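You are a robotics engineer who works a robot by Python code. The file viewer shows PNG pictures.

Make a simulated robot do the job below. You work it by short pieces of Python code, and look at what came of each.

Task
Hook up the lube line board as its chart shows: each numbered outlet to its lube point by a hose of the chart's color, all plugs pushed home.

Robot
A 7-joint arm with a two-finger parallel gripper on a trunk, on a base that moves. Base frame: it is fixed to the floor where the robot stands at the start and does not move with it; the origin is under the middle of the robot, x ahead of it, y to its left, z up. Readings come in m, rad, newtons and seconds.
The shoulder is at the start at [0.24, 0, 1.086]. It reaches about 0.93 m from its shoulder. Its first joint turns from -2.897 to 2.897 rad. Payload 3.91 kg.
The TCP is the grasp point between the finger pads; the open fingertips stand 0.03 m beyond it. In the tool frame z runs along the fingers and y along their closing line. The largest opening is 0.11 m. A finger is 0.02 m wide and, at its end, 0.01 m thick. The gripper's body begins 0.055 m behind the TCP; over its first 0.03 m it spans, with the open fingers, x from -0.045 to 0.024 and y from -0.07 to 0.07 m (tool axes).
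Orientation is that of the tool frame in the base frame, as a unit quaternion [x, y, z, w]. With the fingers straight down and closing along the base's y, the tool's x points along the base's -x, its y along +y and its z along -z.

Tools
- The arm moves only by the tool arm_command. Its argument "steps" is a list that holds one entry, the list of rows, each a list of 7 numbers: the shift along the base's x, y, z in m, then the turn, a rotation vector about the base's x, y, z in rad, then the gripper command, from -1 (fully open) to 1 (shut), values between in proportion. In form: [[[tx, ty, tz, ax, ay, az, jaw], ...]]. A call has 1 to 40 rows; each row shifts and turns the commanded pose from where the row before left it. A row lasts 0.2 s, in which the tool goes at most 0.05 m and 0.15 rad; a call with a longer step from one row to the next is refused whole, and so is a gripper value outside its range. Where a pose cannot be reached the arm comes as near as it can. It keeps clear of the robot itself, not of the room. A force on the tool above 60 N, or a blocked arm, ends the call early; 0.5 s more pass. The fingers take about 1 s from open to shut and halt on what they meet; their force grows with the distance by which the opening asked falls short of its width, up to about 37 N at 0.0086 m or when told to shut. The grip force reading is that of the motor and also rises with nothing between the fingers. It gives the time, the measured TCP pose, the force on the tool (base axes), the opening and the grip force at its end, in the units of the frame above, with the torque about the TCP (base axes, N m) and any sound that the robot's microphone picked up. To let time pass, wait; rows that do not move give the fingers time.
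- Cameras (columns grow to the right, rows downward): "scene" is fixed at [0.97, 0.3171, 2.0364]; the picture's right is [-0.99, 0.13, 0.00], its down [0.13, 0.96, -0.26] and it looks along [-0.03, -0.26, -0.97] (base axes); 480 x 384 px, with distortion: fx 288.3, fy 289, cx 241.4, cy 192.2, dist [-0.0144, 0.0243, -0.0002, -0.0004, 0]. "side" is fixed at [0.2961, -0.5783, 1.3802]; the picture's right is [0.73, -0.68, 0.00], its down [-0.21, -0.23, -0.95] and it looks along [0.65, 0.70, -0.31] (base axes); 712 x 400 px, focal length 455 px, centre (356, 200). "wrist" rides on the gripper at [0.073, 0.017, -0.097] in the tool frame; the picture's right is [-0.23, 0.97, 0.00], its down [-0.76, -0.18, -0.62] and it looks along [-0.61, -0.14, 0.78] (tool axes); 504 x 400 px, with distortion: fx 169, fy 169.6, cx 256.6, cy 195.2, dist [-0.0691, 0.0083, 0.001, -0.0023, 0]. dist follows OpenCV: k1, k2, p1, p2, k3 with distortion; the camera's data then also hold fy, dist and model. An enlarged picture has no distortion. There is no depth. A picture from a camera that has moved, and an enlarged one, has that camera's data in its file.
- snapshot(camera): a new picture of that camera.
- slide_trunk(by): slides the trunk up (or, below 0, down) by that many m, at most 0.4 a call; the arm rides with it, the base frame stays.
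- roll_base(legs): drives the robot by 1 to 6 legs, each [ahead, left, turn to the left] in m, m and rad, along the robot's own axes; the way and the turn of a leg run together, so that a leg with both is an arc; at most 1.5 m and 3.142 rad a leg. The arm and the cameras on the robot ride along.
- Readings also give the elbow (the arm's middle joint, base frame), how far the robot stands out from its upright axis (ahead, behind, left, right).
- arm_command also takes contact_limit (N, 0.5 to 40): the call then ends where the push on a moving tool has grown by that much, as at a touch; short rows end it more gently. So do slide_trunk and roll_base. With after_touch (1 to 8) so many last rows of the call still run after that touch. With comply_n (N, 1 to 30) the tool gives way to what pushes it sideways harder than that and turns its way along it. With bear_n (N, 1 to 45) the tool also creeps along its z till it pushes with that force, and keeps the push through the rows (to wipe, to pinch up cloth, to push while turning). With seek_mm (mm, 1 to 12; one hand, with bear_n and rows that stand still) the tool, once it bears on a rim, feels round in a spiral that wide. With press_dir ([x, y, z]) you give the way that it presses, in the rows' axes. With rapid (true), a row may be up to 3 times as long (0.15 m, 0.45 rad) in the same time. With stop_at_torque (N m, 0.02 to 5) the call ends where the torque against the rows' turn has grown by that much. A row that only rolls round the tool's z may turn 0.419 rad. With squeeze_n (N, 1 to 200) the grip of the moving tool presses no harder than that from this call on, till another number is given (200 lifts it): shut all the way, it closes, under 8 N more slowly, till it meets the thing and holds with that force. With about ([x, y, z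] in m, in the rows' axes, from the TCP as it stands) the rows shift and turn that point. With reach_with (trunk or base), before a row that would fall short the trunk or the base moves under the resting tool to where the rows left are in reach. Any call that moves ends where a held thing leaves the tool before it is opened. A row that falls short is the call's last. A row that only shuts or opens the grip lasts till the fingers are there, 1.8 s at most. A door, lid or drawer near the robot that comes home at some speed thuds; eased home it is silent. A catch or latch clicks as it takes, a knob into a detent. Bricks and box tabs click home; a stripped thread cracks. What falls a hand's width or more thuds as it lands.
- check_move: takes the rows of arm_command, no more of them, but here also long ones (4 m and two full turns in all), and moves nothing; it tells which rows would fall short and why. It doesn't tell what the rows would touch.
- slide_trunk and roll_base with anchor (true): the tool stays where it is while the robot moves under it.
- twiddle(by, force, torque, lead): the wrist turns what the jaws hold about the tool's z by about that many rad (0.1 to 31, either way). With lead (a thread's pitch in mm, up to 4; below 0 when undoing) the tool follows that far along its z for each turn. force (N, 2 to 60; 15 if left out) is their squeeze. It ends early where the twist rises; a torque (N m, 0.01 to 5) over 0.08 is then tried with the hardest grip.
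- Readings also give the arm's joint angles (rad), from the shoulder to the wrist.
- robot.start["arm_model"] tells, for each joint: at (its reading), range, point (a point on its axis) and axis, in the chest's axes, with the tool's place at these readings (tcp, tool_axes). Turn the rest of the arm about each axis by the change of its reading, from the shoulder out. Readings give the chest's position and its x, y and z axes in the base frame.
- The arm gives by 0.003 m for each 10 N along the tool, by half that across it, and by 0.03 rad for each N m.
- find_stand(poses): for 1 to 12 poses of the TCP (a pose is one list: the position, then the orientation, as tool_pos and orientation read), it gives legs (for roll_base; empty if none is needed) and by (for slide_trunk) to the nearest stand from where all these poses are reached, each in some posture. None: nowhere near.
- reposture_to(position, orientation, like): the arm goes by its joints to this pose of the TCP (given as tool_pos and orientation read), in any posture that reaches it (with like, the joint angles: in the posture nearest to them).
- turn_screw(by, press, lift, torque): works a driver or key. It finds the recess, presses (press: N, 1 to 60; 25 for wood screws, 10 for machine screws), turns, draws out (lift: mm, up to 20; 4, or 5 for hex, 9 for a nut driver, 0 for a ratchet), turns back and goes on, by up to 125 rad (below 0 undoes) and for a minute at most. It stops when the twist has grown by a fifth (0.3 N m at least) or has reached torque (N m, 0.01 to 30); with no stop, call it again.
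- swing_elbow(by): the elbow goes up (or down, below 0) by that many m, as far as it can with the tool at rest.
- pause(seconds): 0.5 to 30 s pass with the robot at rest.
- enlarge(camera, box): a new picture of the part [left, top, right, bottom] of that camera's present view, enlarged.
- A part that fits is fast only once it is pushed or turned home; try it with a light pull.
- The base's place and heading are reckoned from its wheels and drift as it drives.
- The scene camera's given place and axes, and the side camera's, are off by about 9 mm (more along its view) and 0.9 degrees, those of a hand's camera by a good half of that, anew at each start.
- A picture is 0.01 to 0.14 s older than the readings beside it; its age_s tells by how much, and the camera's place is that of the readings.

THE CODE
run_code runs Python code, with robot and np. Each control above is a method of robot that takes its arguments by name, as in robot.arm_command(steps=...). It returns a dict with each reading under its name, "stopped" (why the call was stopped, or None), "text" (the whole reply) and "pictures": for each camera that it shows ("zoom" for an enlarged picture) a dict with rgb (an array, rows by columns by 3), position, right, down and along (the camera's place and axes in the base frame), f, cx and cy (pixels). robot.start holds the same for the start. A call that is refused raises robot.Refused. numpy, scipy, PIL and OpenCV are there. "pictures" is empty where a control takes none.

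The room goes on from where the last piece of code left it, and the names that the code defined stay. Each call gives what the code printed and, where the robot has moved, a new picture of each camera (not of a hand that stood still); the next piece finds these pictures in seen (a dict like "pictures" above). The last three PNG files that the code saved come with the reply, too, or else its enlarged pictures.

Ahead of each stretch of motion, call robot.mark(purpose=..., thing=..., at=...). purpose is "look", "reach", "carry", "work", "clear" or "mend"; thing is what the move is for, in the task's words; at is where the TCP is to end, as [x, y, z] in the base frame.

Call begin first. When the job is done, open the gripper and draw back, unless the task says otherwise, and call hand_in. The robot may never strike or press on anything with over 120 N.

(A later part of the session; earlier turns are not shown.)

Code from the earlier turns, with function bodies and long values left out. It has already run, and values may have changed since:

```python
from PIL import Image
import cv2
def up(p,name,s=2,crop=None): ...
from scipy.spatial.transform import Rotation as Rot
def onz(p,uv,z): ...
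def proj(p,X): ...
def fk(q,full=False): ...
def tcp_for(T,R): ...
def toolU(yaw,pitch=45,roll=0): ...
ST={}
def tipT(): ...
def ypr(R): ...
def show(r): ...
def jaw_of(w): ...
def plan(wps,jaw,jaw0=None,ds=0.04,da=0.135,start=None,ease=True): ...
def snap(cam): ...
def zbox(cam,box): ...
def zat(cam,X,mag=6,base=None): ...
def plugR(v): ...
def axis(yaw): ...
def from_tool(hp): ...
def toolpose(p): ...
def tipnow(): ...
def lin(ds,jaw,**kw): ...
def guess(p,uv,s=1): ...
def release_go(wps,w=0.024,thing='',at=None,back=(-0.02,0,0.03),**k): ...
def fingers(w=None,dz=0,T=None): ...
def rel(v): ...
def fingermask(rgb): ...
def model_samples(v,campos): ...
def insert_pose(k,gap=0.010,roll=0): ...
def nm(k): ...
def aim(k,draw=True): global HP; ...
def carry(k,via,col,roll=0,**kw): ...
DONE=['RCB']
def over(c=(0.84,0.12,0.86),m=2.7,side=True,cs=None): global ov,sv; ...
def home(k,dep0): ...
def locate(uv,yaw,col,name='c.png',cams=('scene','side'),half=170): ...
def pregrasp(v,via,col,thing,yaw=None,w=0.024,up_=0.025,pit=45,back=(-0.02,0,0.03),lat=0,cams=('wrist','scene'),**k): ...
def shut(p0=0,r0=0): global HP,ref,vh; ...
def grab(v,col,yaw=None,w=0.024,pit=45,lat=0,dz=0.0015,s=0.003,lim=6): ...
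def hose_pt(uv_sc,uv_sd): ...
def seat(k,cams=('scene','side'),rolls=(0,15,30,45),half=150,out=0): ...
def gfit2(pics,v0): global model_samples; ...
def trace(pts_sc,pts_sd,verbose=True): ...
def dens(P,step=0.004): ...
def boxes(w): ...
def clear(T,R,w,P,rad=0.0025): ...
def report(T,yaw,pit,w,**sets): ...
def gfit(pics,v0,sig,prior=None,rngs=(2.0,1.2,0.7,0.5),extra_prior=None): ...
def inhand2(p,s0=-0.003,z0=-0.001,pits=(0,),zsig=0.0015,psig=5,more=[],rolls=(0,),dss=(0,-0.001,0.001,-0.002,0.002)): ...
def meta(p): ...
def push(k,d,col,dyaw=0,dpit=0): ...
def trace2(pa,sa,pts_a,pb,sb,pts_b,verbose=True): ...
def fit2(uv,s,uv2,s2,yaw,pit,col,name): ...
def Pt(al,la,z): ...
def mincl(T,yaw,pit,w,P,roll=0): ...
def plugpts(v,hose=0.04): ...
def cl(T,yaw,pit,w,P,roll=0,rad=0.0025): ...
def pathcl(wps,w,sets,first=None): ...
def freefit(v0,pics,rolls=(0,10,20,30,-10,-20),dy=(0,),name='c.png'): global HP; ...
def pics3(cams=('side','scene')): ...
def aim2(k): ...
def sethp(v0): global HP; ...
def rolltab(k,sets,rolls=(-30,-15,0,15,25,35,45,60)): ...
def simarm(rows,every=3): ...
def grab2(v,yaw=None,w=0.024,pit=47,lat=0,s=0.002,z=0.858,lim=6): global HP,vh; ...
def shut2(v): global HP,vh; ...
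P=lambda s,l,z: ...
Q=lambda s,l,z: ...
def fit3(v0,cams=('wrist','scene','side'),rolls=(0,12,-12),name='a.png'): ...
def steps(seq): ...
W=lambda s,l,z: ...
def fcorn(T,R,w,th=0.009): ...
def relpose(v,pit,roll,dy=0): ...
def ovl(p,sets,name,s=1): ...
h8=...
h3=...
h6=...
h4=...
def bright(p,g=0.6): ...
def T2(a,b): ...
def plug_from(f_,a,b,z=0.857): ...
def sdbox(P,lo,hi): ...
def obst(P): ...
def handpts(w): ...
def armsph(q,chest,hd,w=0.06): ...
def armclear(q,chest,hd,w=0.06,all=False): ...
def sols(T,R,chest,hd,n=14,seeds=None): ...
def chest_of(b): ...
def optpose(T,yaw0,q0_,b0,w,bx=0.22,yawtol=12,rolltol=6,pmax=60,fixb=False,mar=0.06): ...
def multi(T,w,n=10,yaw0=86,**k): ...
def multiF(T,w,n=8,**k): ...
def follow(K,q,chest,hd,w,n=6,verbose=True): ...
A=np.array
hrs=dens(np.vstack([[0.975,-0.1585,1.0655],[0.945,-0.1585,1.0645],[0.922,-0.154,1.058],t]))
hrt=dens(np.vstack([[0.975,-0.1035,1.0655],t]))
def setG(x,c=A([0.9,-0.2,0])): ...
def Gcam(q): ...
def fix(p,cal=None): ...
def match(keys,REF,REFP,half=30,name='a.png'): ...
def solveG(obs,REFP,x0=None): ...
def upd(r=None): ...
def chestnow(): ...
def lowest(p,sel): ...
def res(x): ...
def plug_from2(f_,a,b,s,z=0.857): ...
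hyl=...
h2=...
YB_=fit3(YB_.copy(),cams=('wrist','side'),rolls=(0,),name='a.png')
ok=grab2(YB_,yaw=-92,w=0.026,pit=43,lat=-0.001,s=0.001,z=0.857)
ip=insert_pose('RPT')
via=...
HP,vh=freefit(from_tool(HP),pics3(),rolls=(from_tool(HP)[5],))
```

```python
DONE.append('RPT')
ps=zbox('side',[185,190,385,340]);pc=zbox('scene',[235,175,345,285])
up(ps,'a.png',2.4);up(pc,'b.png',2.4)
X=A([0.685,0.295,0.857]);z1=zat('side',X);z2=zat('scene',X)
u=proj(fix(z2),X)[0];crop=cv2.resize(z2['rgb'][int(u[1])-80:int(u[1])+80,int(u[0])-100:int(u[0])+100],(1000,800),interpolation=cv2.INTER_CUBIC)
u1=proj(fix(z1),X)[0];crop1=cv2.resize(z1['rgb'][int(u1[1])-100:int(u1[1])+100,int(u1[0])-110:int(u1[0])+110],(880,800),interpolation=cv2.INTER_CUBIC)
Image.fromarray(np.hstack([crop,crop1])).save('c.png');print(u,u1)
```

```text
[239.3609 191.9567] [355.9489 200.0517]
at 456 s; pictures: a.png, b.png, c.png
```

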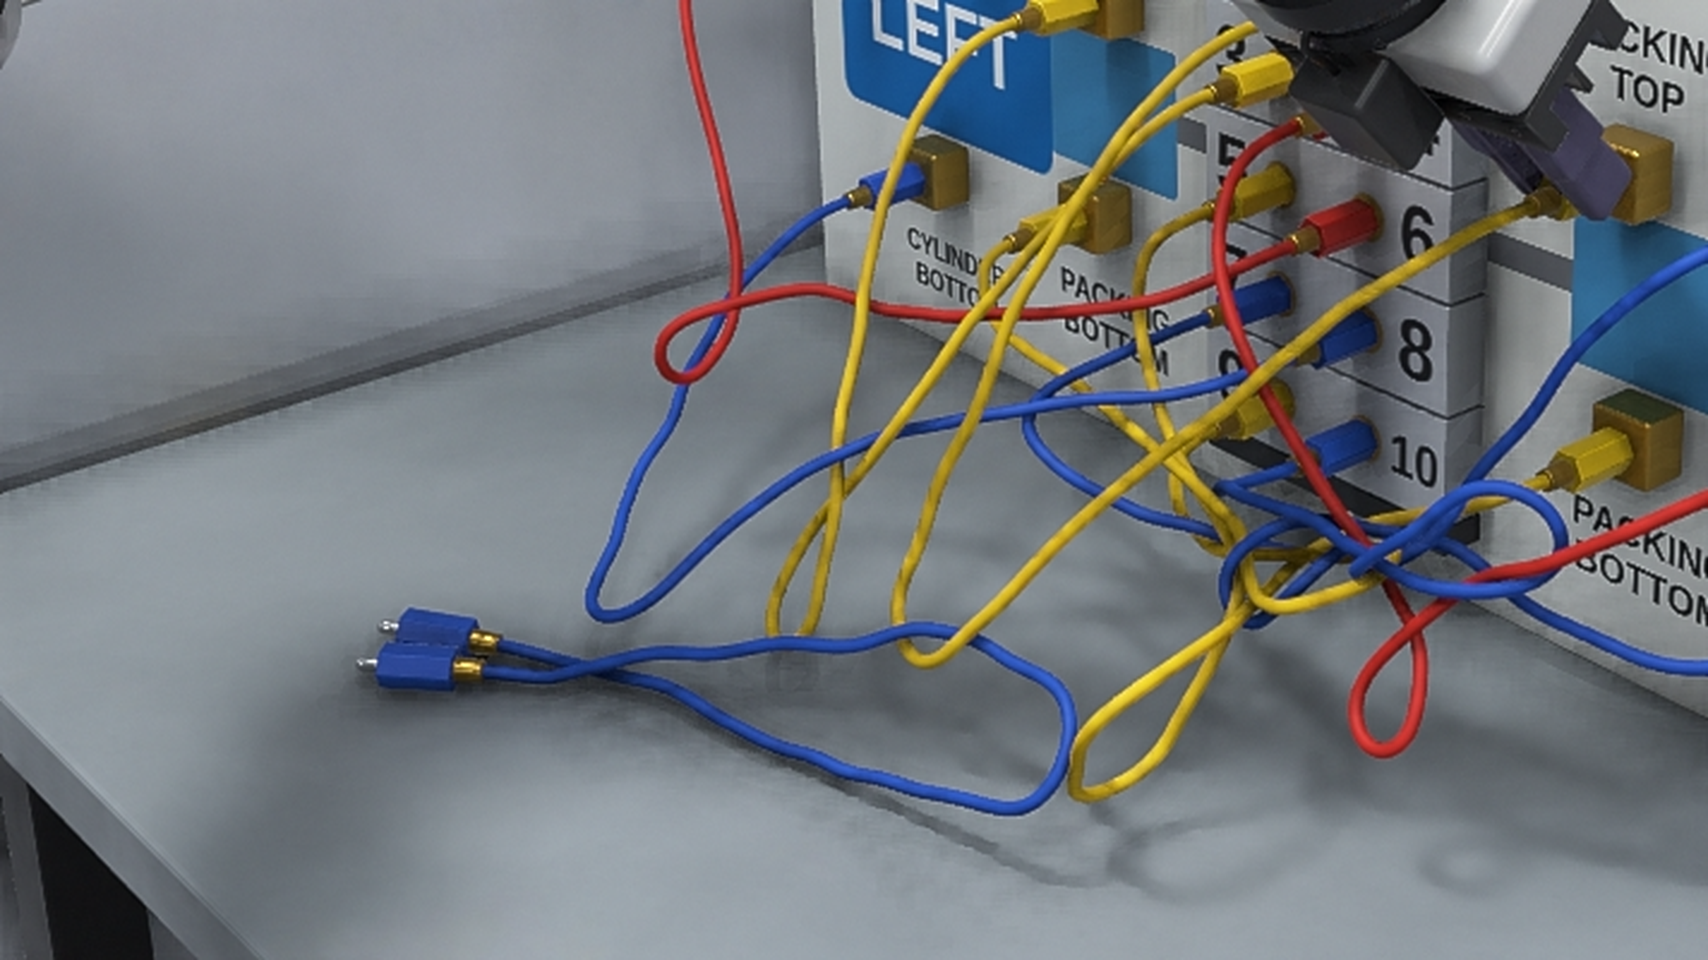

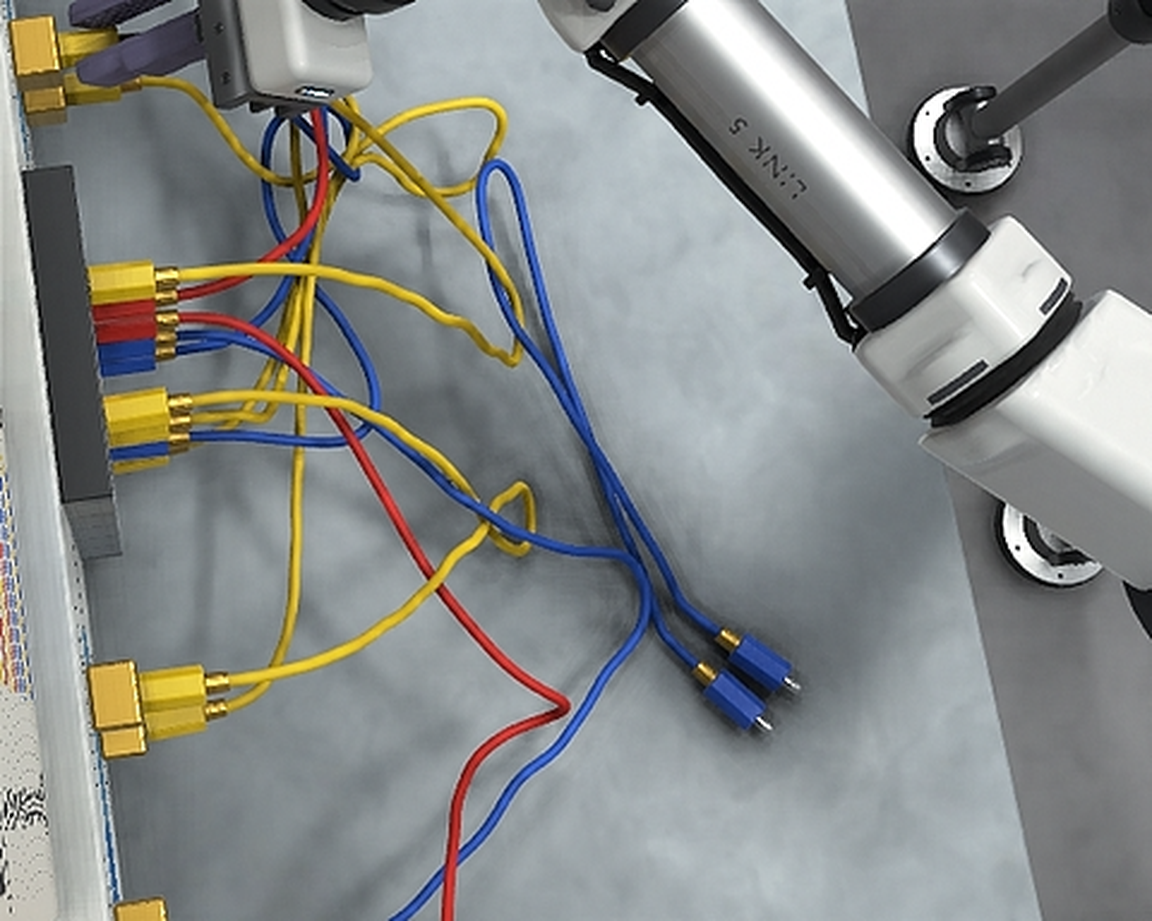

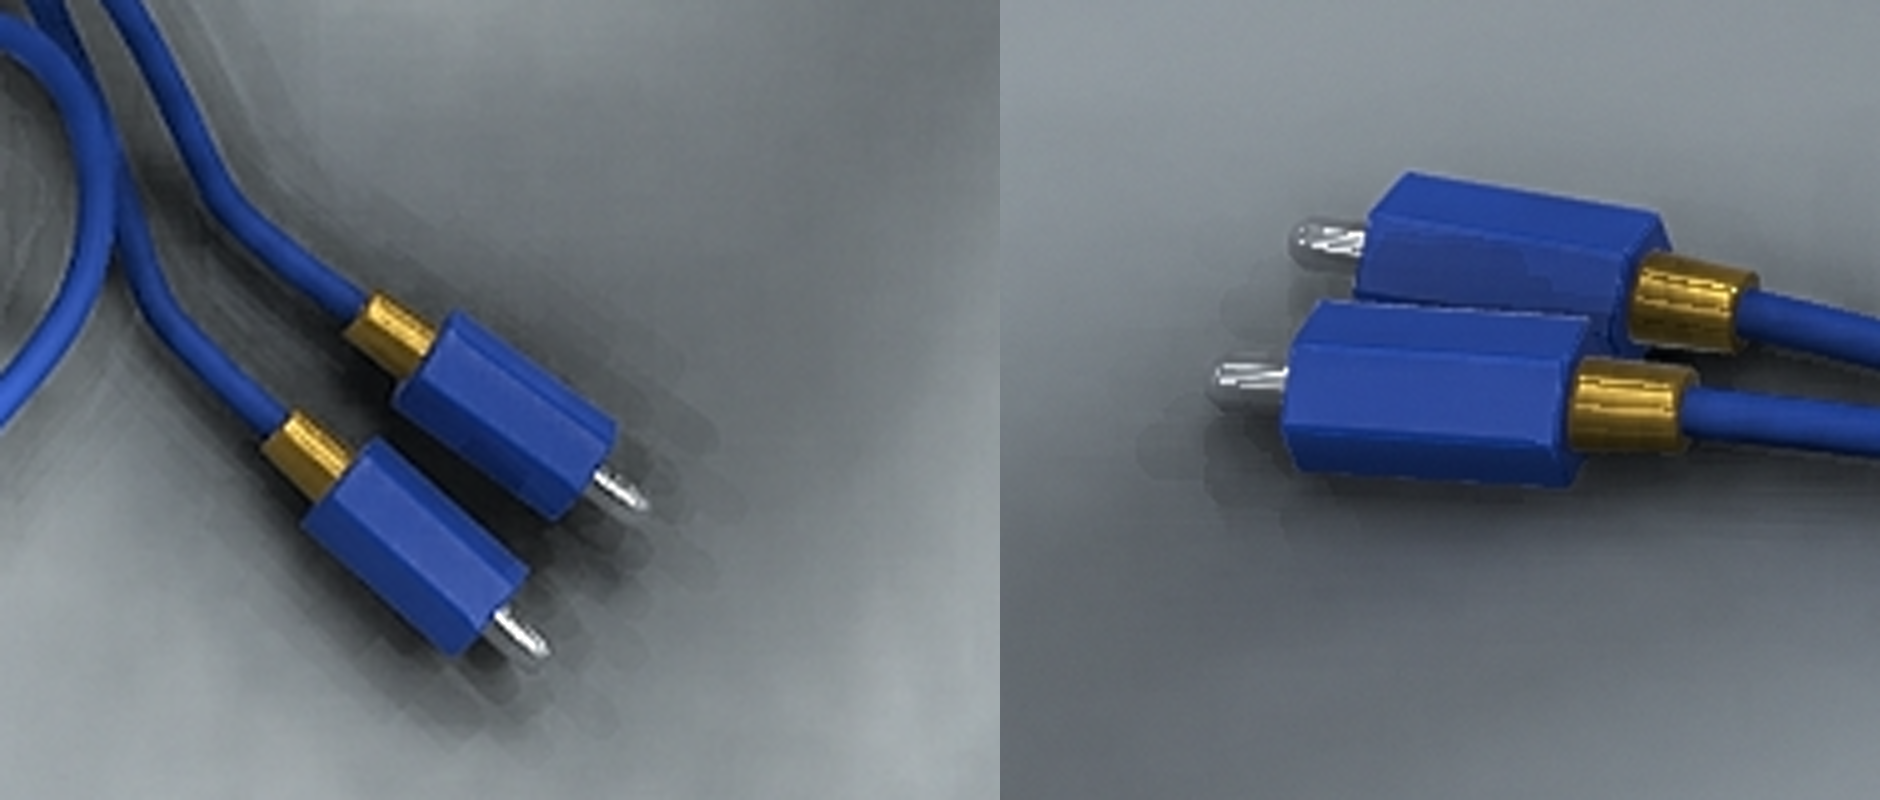

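```python
fz=fix(z2)
def pf_(a,b):
    a=A(a)/5+[int(u[0])-100,int(u[1])-80];b=A(b)/5+[int(u[0])-100,int(u[1])-80];return plug_from2(fz,a,b,1)
B1=pf_((587,472),(428,357));B2=pf_((492,615),(340,483))
B1=fit3(B1,cams=('side','scene'),rolls=(0,15,-15,30),name='a.png');B2=fit3(B2,cams=('side','scene'),rolls=(0,15,-15,30),name='b.png')
d=B2[:3]-B1[:3];print('axial',d@axis(B1[3]),'lat',d@axis(B1[3]+90))
h2=dens(A([(0.95,0.1235,1.087),(0.91,0.125,1.075),(0.875,0.125,1.04),(0.84,0.128,0.985),(0.81,0.135,0.935),(0.785,0.14,0.895),(0.778,0.12,0.885),(0.80,0.075,0.925),(0.86,0.03,0.99),(0.92,0.012,1.035),(0.95,0.011,1.045)]))
ovl(ps,[(h2[::3],(0,0,0)),(h8[::3],(0,255,255)),(h3[::3],(255,255,255)),(h6[::3],(255,0,255))],'c.png',2)
ch,hd=chestnow();Rc=Rot.from_rotvec([0,0,hd]).as_matrix()
def reachq(T,yy,q=None,via=None):
    q=ST['q'].copy() if q is None else q
    K=[(tipT(),*ypr(ST['R'])),(A([0.80,0.10,1.12]),35,42,0),(A([0.72,0.22,1.0]),yy[0]-25,yy[1],yy[2]*0.5),(T,*yy)]
    q=follow(K,q,ch,hd,0.02,verbose=False)[-1];p,R=fk(q);R0=toolU(*yy);e=np.linalg.norm(Rc@p+ch-(T-0.03*R0[:,2]))+0.3*np.linalg.norm(Rot.from_matrix(Rc@R@R0.T).as_rotvec())
    return q,e
for nm_,v,o_ in(('B1',B1,B2),('B2',B2,B1)):
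  for roll in((-25,0) if nm_=='B1' else(0,25)):
    for pit in(33,45):
      for dy in(0,-12,-24):
        yy=(v[3]+dy,pit,roll);T=np.r_[v[:2],0.858];q,e=reachq(T,yy)
        print(nm_,roll,pit,dy,'q',q.round(2),'err',round(e,3),[(n,round(1000*cl(T,yy[0],yy[1],0.022,P_,yy[2])[0])) for n,P_ in dict(h8=h8,h3=h3,h6=h6,h2=h2).items()])
```

```text
fit [  0.6856   0.2957   0.8574 135.6745   2.102   -0.0979] rel [-279.3  289.3 -188.4] 0.16 183
fit [  0.7008   0.3112   0.8577 129.6378   3.7999  -3.095 ] rel [-263.8  304.6 -188.1] 0.31 185
axial -1.9079843124887165e-05 lat -0.021748342674459575
B1 -25 33 0 q [-1.4   1.5   1.66  2.12  2.14  2.01 -3.  ] err 0.064 [('h8', 17), ('h3', 56), ('h6', 59), ('h2', 76)]
B1 -25 33 -12 q [-1.4   1.52  1.69  2.24  2.19  2.01 -3.  ] err 0.01 [('h8', 30), ('h3', 65), ('h6', 73), ('h2', 88)]
B1 -25 33 -24 q [-1.43  1.73  1.8   2.34  2.16  1.76 -2.98] err 0.0 [('h8', 30), ('h3', 77), ('h6', 86), ('h2', 99)]
B1 -25 45 0 q [-1.26  1.65  1.79  1.96  2.01  2.01 -3.  ] err 0.104 [('h8', 2), ('h3', 35), ('h6', 57), ('h2', 31)]
B1 -25 45 -12 q [-1.3   1.63  1.8   2.13  2.13  2.01 -3.  ] err 0.057 [('h8', 19), ('h3', 47), ('h6', 72), ('h2', 53)]
B1 -25 45 -24 q [-1.31  1.64  1.84  2.27  2.24  2.01 -3.  ] err 0.009 [('h8', 25), ('h3', 61), ('h6', 86), ('h2', 69)]
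B1 0 33 0 q [-1.25  1.79  1.82  1.89  1.55  1.84 -2.95] err 0.0 [('h8', 9), ('h3', 33), ('h6', 28), ('h2', 72)]
B1 0 33 -12 q [-1.28  1.78  1.8   1.98  1.65  1.82 -2.81] err 0.0 [('h8', 11), ('h3', 44), ('h6', 41), ('h2', 68)]
B1 0 33 -24 q [-1.32  1.77  1.78  2.07  1.76  1.8  -2.66] err 0.0 [('h8', 20), ('h3', 54), ('h6', 50), ('h2', 75)]
B1 0 45 0 q [-1.09  1.84  1.96  1.82  1.51  1.91 -2.98] err 0.0 [('h8', -9), ('h3', 9), ('h6', 19), ('h2', 19)]
B1 0 45 -12 q [-1.14  1.8   1.91  1.93  1.67  1.93 -2.87] err 0.0 [('h8', 4), ('h3', 23), ('h6', 41), ('h2', 16)]
B1 0 45 -24 q [-1.18  1.8   1.9   2.05  1.8   1.91 -2.76] err 0.0 [('h8', 2), ('h3', 38), ('h6', 52), ('h2', 38)]
B2 0 33 0 q [-1.24  1.78  1.82  1.87  1.62  1.83 -2.82] err 0.0 [('h8', 10), ('h3', 25), ('h6', 13), ('h2', 72)]
B2 0 33 -12 q [-1.28  1.77  1.8   1.96  1.72  1.8  -2.68] err 0.0 [('h8', 8), ('h3', 37), ('h6', 25), ('h2', 68)]
B2 0 33 -24 q [-1.33  1.76  1.78  2.05  1.83  1.78 -2.53] err 0.0 [('h8', 15), ('h3', 50), ('h6', 34), ('h2', 78)]
B2 0 45 0 q [-1.1   1.82  1.94  1.8   1.61  1.92 -2.87] err 0.0 [('h8', -9), ('h3', 2), ('h6', 13), ('h2', 20)]
B2 0 45 -12 q [-1.15  1.8   1.91  1.93  1.75  1.91 -2.76] err 0.0 [('h8', -5), ('h3', 18), ('h6', 26), ('h2', 18)]
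B2 0 45 -24 q [-1.2   1.8   1.9   2.05  1.89  1.87 -2.64] err 0.0 [('h8', 5), ('h3', 34), ('h6', 37), ('h2', 41)]
B2 25 33 0 q [-1.12  1.73  1.88  1.54  1.36  1.98 -2.48] err 0.0 [('h8', 12), ('h3', -15), ('h6', -23), ('h2', 79)]
B2 25 33 -12 q [-1.13  1.74  1.87  1.64  1.46  1.97 -2.35] err 0.0 [('h8', 5), ('h3', -7), ('h6', -9), ('h2', 61)]
B2 25 33 -24 q [-1.15  1.76  1.87  1.74  1.56  1.94 -2.23] err 0.0 [('h8', -4), ('h3', 10), ('h6', 1), ('h2', 39)]
B2 25 45 0 q [-0.99  1.81  2.05  1.53  1.36  1.99 -2.47] err 0.0 [('h8', -6), ('h3', -30), ('h6', -27), ('h2', 32)]
B2 25 45 -12 q [-1.02  1.8   2.    1.65  1.5   1.99 -2.38] err 0.0 [('h8', -15), ('h3', -21), ('h6', -8), ('h2', 12)]
B2 25 45 -24 q [-1.06  1.79  1.97  1.78  1.65  1.99 -2.29] err 0.0 [('h8', -11), ('h3', -1), ('h6', 2), ('h2', -5)]
at 456 s; pictures: a.png, b.png, c.png
```

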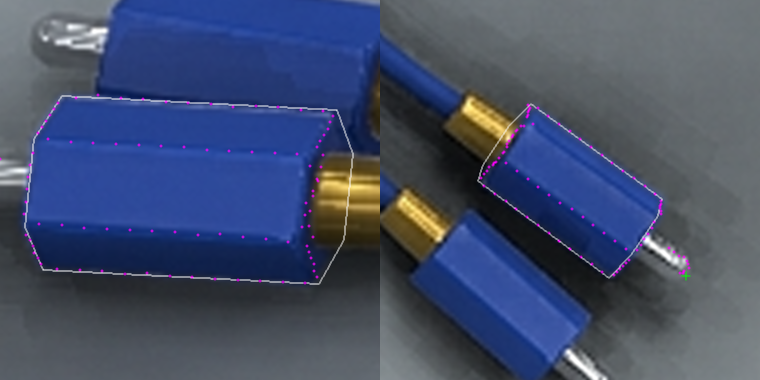

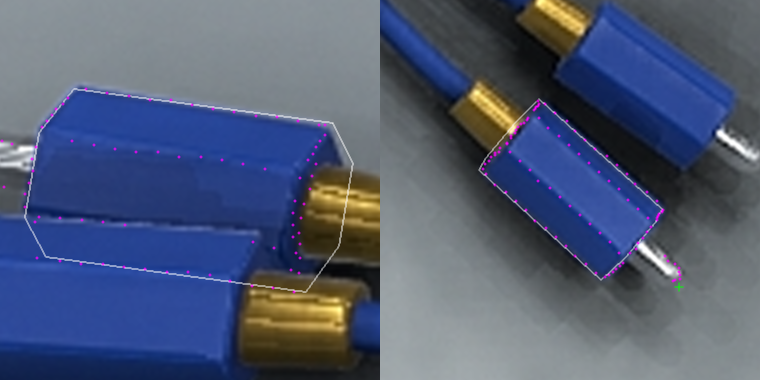

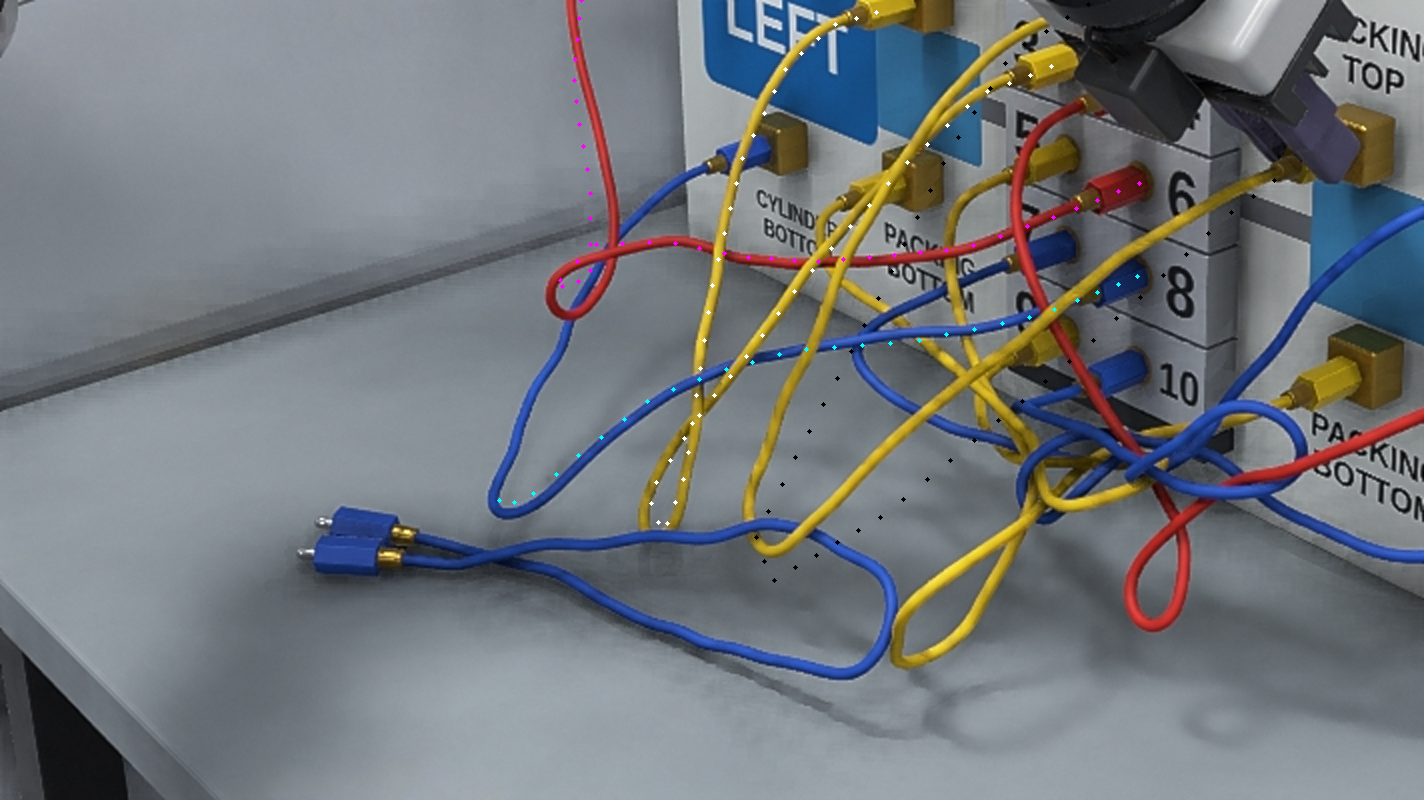

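```python
PB1=plugpts(B1);PB2=plugpts(B2);axb=plugR(B1)[:,0];res=[]
for dy in(-22,-16,-10):
  for roll in(-32,-26,-20):
    for pit in(28,33):
      yy=(B1[3]+dy,pit,roll);R=toolU(*yy);q,e=reachq(np.r_[B1[:2],0.86],yy)
      if e>0.002: continue
      for s in(0.001,-0.002,-0.005):
        for w in(0.021,0.025):
          for lat in(-0.003,-0.0015,0,0.0015):
            T=B1[:3]+axb*s+R[:,1]*lat;T[2]+=0.8506-fcorn(T,R,w,0.009)[:,2].min()
            c2=cl(T,*yy[:2],w,PB2,roll,0)[0];c1=cl(T,*yy[:2],w,PB1,roll,0)[0]
            upv=np.cross(R[:,1],axb);upv*=np.sign(upv[2]);upv/=np.linalg.norm(upv)
            G_=np.array([B1[:3]+axb*a_+upv*b_ for a_ in np.linspace(-.013,.013,27) for b_ in np.linspace(-.004,.004,9)]);L=(G_-T)@R
            area=((abs(L[:,0])<0.01)&(L[:,2]<0)).sum()
            res.append((min(c1,c2)*1000,area,dy,roll,pit,s*1000,w*1000,lat*1000,c2*1000,c1*1000,T[2]*1000,q[5],q[6]))
res.sort(key=lambda o:-(min(o[0],2)+o[1]*0.015))
for o in res[:12]:print(np.round(o,2))
```

```text
[  2.85  16.   -22.   -20.    28.    -2.    25.     0.     2.85   2.91 862.37   1.71  -2.89]
[  2.07  16.   -16.   -20.    28.    -5.    25.     1.5    2.44   2.07 862.37   1.73  -2.99]
[  2.17  15.   -16.   -20.    33.    -5.    25.     1.5    2.56   2.17 863.07   1.87  -3.  ]
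[  2.85  14.   -22.   -20.    33.    -2.    25.     0.     2.85   3.26 863.07   1.76  -2.95]
[  2.7   14.   -16.   -20.    28.    -5.    21.    -1.5    2.73   2.7  861.68   1.73  -2.99]
[  1.92  18.   -22.   -20.    33.    -2.    25.     1.5    2.45   1.92 863.07   1.76  -2.95]
[  2.06  12.   -22.   -20.    28.    -5.    21.    -1.5    3.67   2.06 861.68   1.71  -2.89]
[  2.19  12.   -16.   -20.    28.    -2.    25.    -1.5    2.19   4.16 862.37   1.73  -2.99]
[  2.87  12.   -16.   -20.    28.    -5.    25.     0.     2.87   3.43 862.37   1.73  -2.99]
[  2.83  12.   -16.   -20.    33.    -5.    21.    -1.5    2.83   2.94 862.39   1.87  -3.  ]
[  2.97  12.   -16.   -20.    33.    -5.    25.     0.     2.97   3.44 863.07   1.87  -3.  ]
[  2.31  11.   -22.   -20.    28.     1.    25.    -1.5    2.31   2.58 862.37   1.71  -2.89]
at 456 s; pictures: none, as the robot has not moved
```

```python
ps=snap('side');pc=snap('scene')
up(ps,'a.png',2);up(pc,'b.png',2.5)
pz=zat('scene',A([0.72,0.24,0.86]),3);up(pz,'c.png',2)
print(tipT(),ypr(ST['R']),ST['q'].round(2))
```

```text
[0.9706 0.0119 1.0458] [ 1.1289 44.916  -0.1336] [-0.87  1.82  1.43  1.84  1.98  1.22 -1.09]
at 456 s; pictures: a.png, b.png, c.png
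```

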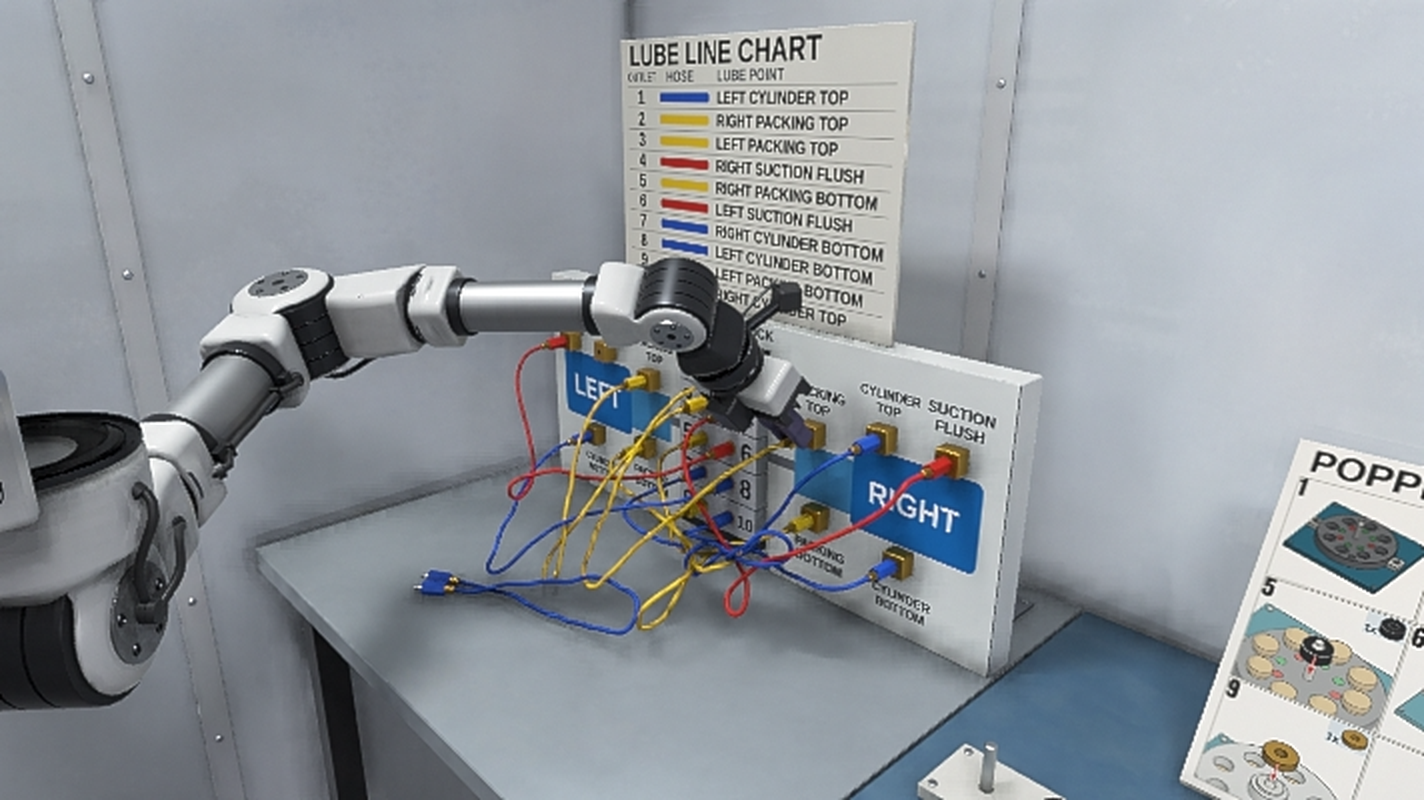

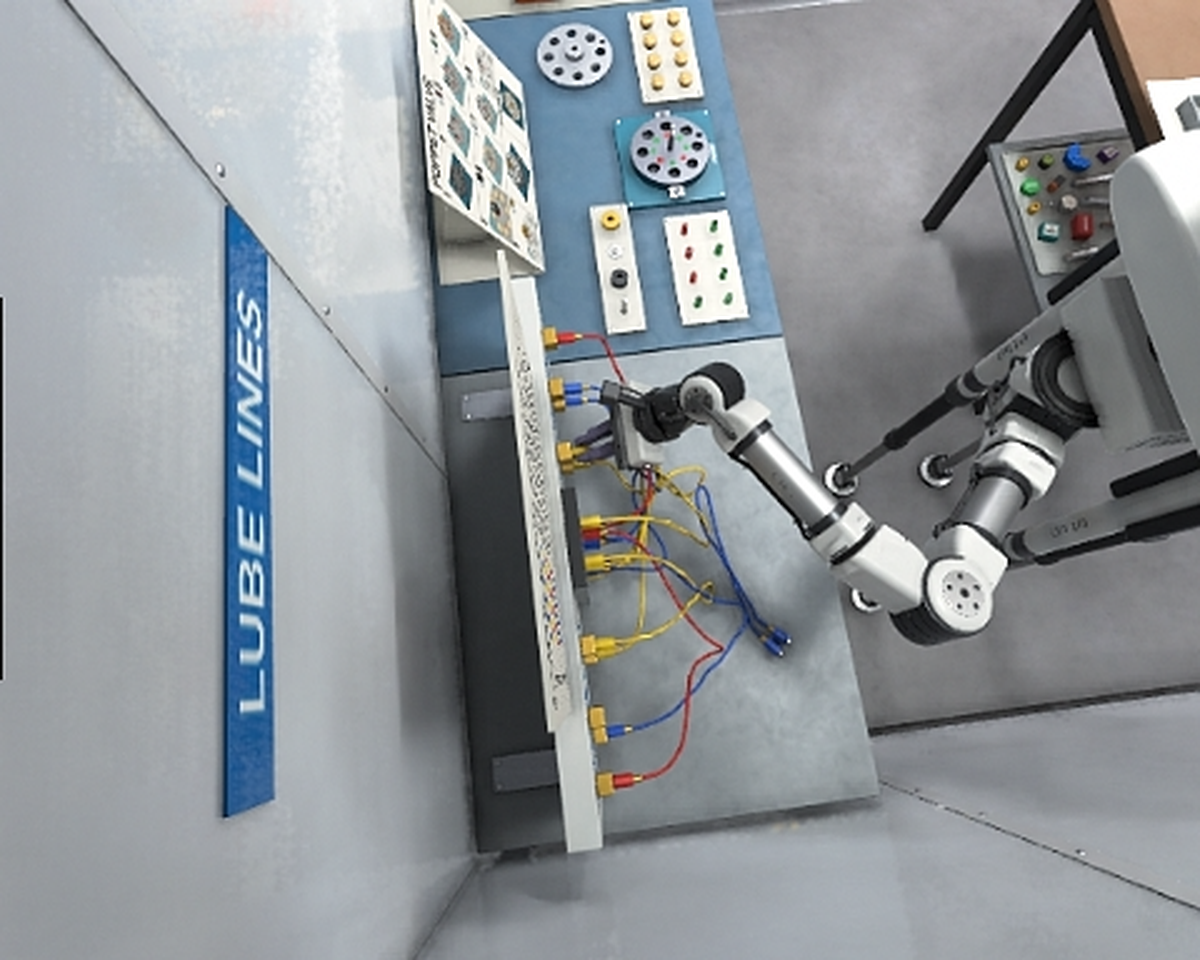

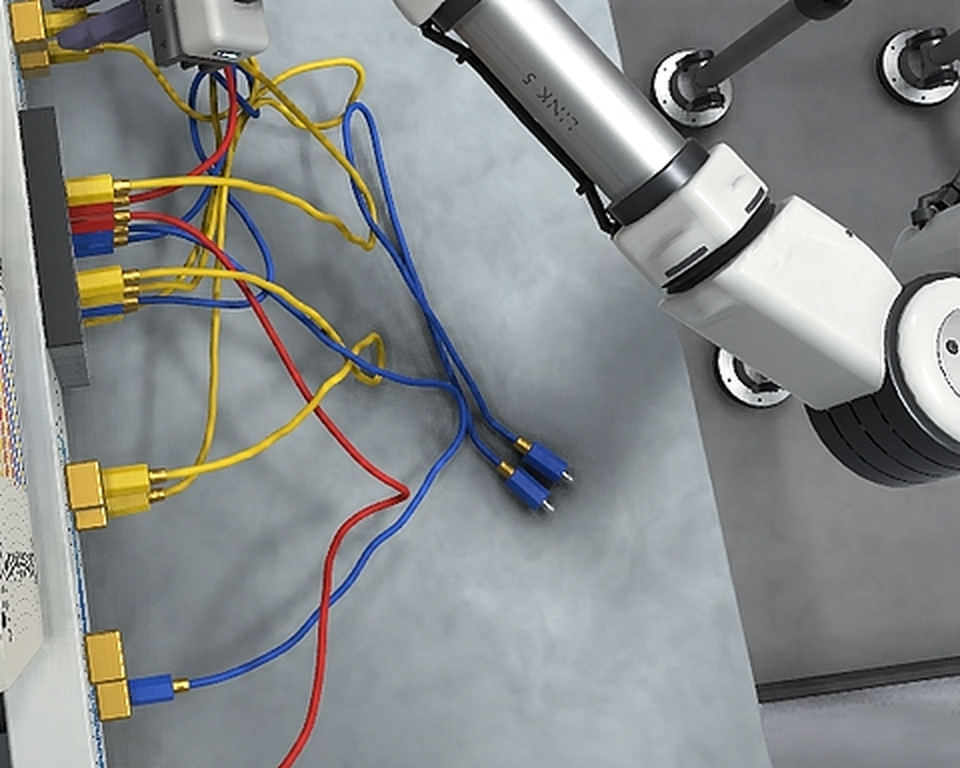

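```python
print(B1,B2)
ch,hd=chestnow()
sets=dict(h2=h2,h3=h3,h4=h4,h6=h6,h8=h8)
PB1,PB2=plugpts(B1),plugpts(B2)
def pinpose(yaw,pit,ahead=0.0085,lat=0.0,zc=0.8508):
    # rear-lower finger corner 'ahead' of B1's front face, at zc
    c=B1[:3]+axis(B1[3])*(0.013+ahead)+axis(B1[3]+90)*lat
    T=c+axis(yaw)*0.01*np.cos(np.radians(pit));T[2]=zc+0.01*np.sin(np.radians(pit));return T
for yaw in(122,126,130):
  for pit in (30,33,36):
    T=pinpose(yaw,pit)
    q,e=reachq(T,(yaw,pit,0))
    Tg=np.r_[B1[:2],0.858]+axis(yaw)*0.002
    print(yaw,pit,T.round(4),'q7',q[6].round(2),'e',round(e,4),'B1',round(cl(T,yaw,pit,0.013,PB1,rad=0)[0]*1e3,1),'B2',round(cl(T,yaw,pit,0.013,PB2,rad=0)[0]*1e3,1),
      'h8',[round(cl(t,yaw,pit,w,h8)[0]*1e3) for t,w in((T,0.013),(T,0.07),(Tg,0.021))],'h6',[round(cl(t,yaw,pit,w,h6)[0]*1e3) for t,w in((T,0.013),(T,0.07),(Tg,0.021))])
```

```text
[  0.6856   0.2957   0.8574 135.6745   2.102   -0.0979] [  0.7008   0.3112   0.8577 129.6378   3.7999  -3.095 ]
122 30 [0.6656 0.3181 0.8558] q7 -2.73 e 0.0 B1 0.6 B2 0.1 h8 [28, 28, 17] h6 [48, 48, 43]
122 33 [0.6658 0.3178 0.8562] q7 -2.75 e 0.0 B1 0.6 B2 0.1 h8 [23, 23, 13] h6 [48, 48, 43]
122 36 [0.6659 0.3176 0.8567] q7 -2.77 e 0.0 B1 0.5 B2 0.1 h8 [19, 19, 10] h6 [48, 48, 43]
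126 30 [0.6651 0.3177 0.8558] q7 -2.78 e 0.0 B1 1.1 B2 0.8 h8 [28, 28, 15] h6 [43, 43, 39]
126 33 [0.6653 0.3175 0.8562] q7 -2.8 e 0.0 B1 1.1 B2 0.3 h8 [23, 23, 10] h6 [42, 42, 39]
126 36 [0.6655 0.3173 0.8567] q7 -2.82 e 0.0 B1 1.0 B2 -0.2 h8 [18, 18, 6] h6 [42, 42, 39]
130 30 [0.6647 0.3174 0.8558] q7 -2.83 e 0.0 B1 1.7 B2 1.7 h8 [28, 28, 14] h6 [39, 39, 35]
130 33 [0.6648 0.3171 0.8562] q7 -2.85 e 0.0 B1 1.7 B2 1.2 h8 [23, 23, 9] h6 [37, 37, 35]
130 36 [0.665  0.3169 0.8567] q7 -2.86 e 0.0 B1 1.7 B2 0.7 h8 [18, 18, 5] h6 [37, 37, 35]
at 456 s; pictures: none, as the robot has not moved
```

```python
YP,PP=128,32
Tp=pinpose(YP,PP);Th=Tp+A([0,0,0.022])
wps=[(A([0.88,0.035,1.13]),12,43),(A([0.79,0.11,1.12]),42,40),(A([0.70,0.24,1.01]),100,35),(Tp+A([0,-0.003,0.06]),YP-2,PP),(Th,YP,PP)]
pathcl(wps,0.024,sets,first=A([-0.02,0,0.03]))
K=[(tipT(),*ypr(ST['R'])),(tipT()+A([-0.02,0,0.03]),*ypr(ST['R']))]+wps
_=follow(K,ST['q'].copy(),ch,hd,0.024)
```

```text
h2 11.1 tipR [ 0.971  0.012  1.046  1.129 44.916 -0.134]
h3 70.4 wrist [  0.665   0.317   0.878 128.     32.      0.   ]
h4 79.3 housing [ 0.971  0.012  1.046  1.129 44.916 -0.134]
h6 42.8 housing [  0.665   0.317   0.878 128.     32.      0.   ]
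h8 43.8 bulge [  0.665   0.317   0.878 128.     32.      0.   ]
[ 0.951  0.012  1.076  1.129 44.916 -0.134] min -27 ('plugs', 'hand') q [-0.91  1.86  1.37  1.88  1.92  1.27 -1.1 ] elb [0.56 0.29 1.2 ] wr [0.78 0.01 1.24] 
[ 0.88   0.035  1.13  12.    43.     0.   ] min -3 ('plugs', 'hand') q [-1.01  1.98  1.22  2.    1.77  1.47 -1.28] elb [0.53 0.3  1.24] wr [0.72 0.   1.3 ] 
[ 0.79  0.11  1.12 42.   40.    0.  ] min 52 ('plugs', 'hand') q [-1.15  2.07  1.18  2.14  1.64  1.74 -1.74] elb [0.48 0.31 1.27] wr [0.68 0.01 1.3 ] 
[  0.7    0.24   1.01 100.    35.     0.  ] min 76 ('plugs', 'hand') q [-1.28  2.02  1.49  2.12  1.5   1.92 -2.51] elb [0.45 0.34 1.25] wr [0.72 0.11 1.2 ] 
[  0.665   0.314   0.916 126.     32.      0.   ] min 68 ('plugs', 'wrist') q [-1.38  1.88  1.69  2.01  1.55  1.85 -2.76] elb [0.42 0.37 1.19] wr [0.74 0.21 1.12] 
[  0.665   0.317   0.878 128.     32.      0.   ] min 50 ('plugs', 'wrist') q [-1.36  1.82  1.77  2.    1.6   1.82 -2.8 ] elb [0.43 0.38 1.17] wr [0.74 0.22 1.08]
at 456 s; pictures: none, as the robot has not moved
```

```python
robot.mark(purpose='clear',thing='yellow plug that is home in RIGHT PACKING TOP',at=list(ST['p']+A([-0.02,0,0.03])))
r=upd(robot.arm_command(steps=[[[0,0,0,0,0,0,jaw_of(0.024)]]]));print(r['width'])
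y0=ypr(ST['R'])
rows=plan([(tipT()+A([-0.02,0,0.03]),*y0)]+wps,jaw_of(0.024))
for i,row in enumerate(rows):
    if i>=7: row[6]=jaw_of(0.013)
c=robot.check_move(steps=[rows]);print(len(rows),c['text'][:200])
if 'every row is in reach' in c['text']:
    robot.mark(purpose='reach',thing='blue hose plug',at=list(tcp_for(Th,toolU(YP,PP))))
    r=upd(robot.arm_command(steps=[rows]));show(r)
    pw=zbox('wrist',[196,110,336,220]);up(pw,'a.png',2)
    up(zat('side',B1[:3]),'b.png',1.5)
    v,im=seat('RPT');Image.fromarray(im).save('c.png')
```

```text
0.0243
22 every row is in reach
t 462.7 stop None | T [0.6631 0.316  0.881 ] ypr [128.   32.2   0.1] F [0.3, 0.3, 0.2] M [0.01, 0.01, -0.01] w 0.0135 gf 0.0
   q [-1.351, 1.861, 1.791, 1.993, 1.571, 1.787, -2.803] elbow [0.4349, 0.3691, 1.1852] chest [0.2296, 0.0383, 1.0882] []
RPT front-hole mm [0.1 0.2 0. ] ypr [0.1 0.7 0.5] med 0.49 145
at 463 s; pictures: scene, wrist, side, a.png, b.png, c.png
```

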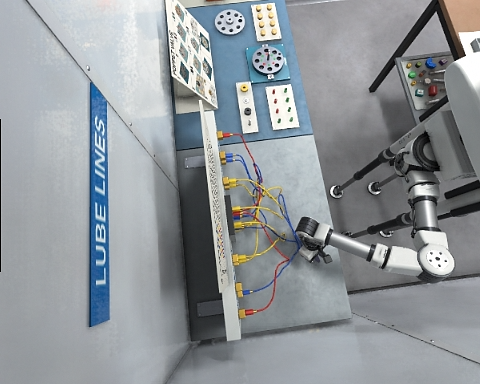

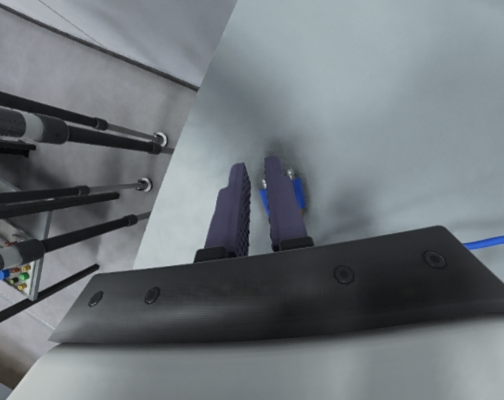

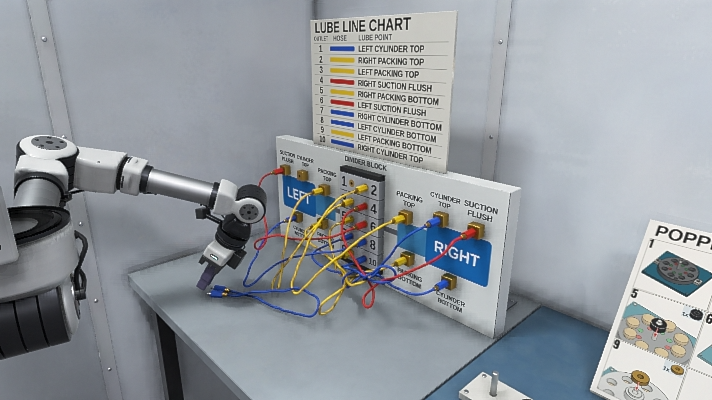

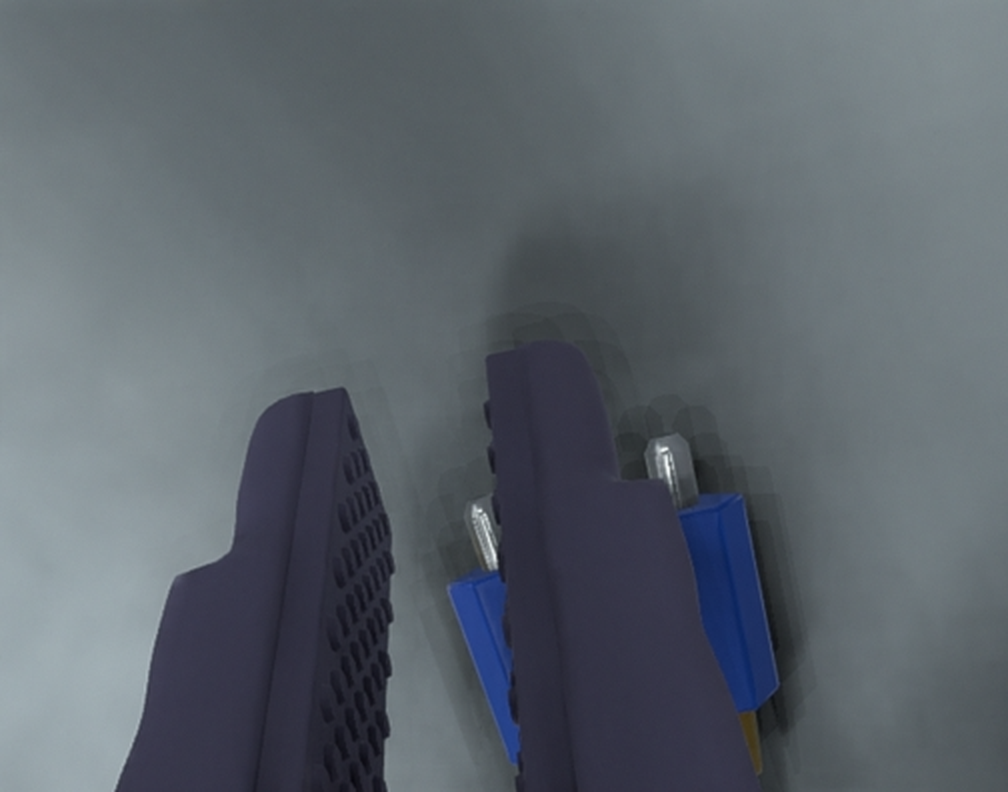

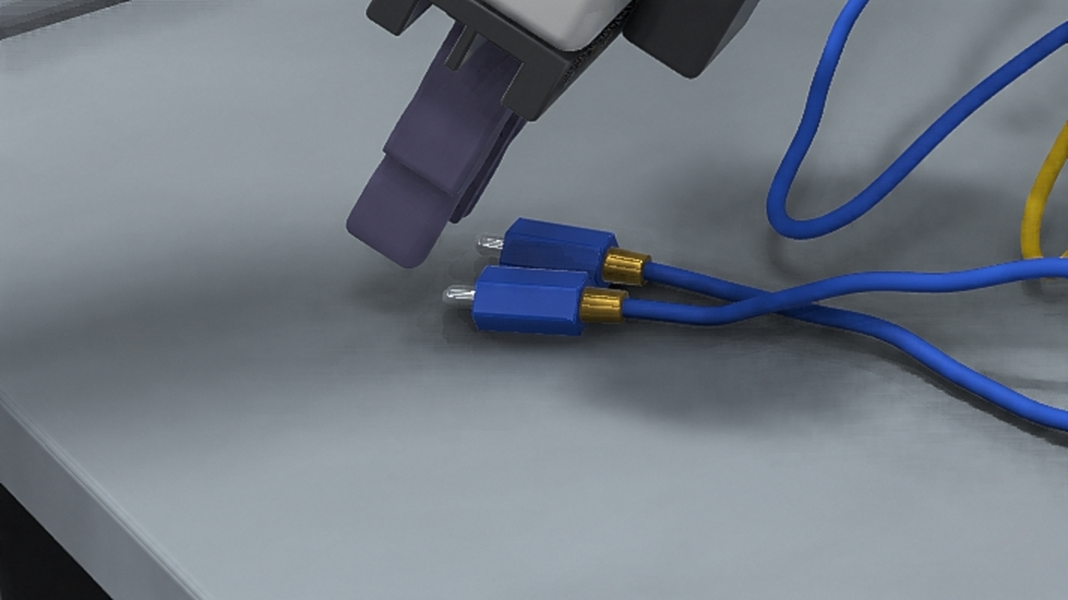

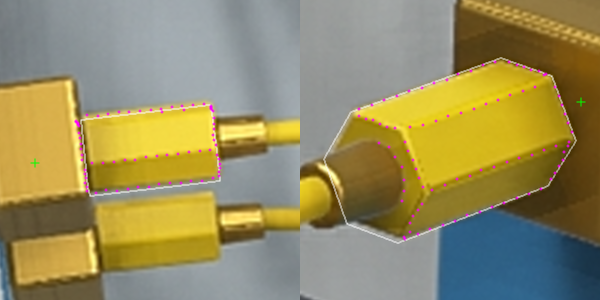

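```python
fw=fix(pw)
for n,V,u in(('B1',B1,(478,503)),('B2',B2,(664,437))):
    tipm=V[:3]+plugR(V)[:,0]*0.023
    X=onz(fw,A(u)/2,0.8578)
    print(n,'model tip',tipm.round(4),'px',(proj(fw,tipm)*2).round(0),'wrist',X.round(4),'diff mm',((X-tipm)*1e3).round(1))
b1=fit3(B1,cams=('wrist','side'),name='a.png');b2=fit3(B2,cams=('wrist','side'),name='b.png')
pz=zat('side',B1[:3]);
ovl(pz,[(fcorn(tipT(),ST['R'],0.0135),(255,0,0)),(fcorn(Tp,toolU(YP,PP),0.013),(0,255,0))],'c.png',1.5)
```

```text
B1 model tip [0.6692 0.3118 0.8582] px [[483. 494.]] wrist [0.6691 0.3104 0.8578] diff mm [-0.  -1.4 -0.4]
B2 model tip [0.6862 0.3289 0.8592] px [[663. 433.]] wrist [0.6866 0.3286 0.8578] diff mm [ 0.5 -0.3 -1.4]
fit [  0.6854   0.2953   0.8575 134.9286   1.9727   1.733 ] rel [-30.   -4.8 -23.4] 0.39 138
fit [  0.7009   0.3116   0.8571 128.6545   4.7503   0.4275] rel [-26.8 -27.  -23.8] 0.63 117
at 463 s; pictures: a.png, b.png, c.png
```

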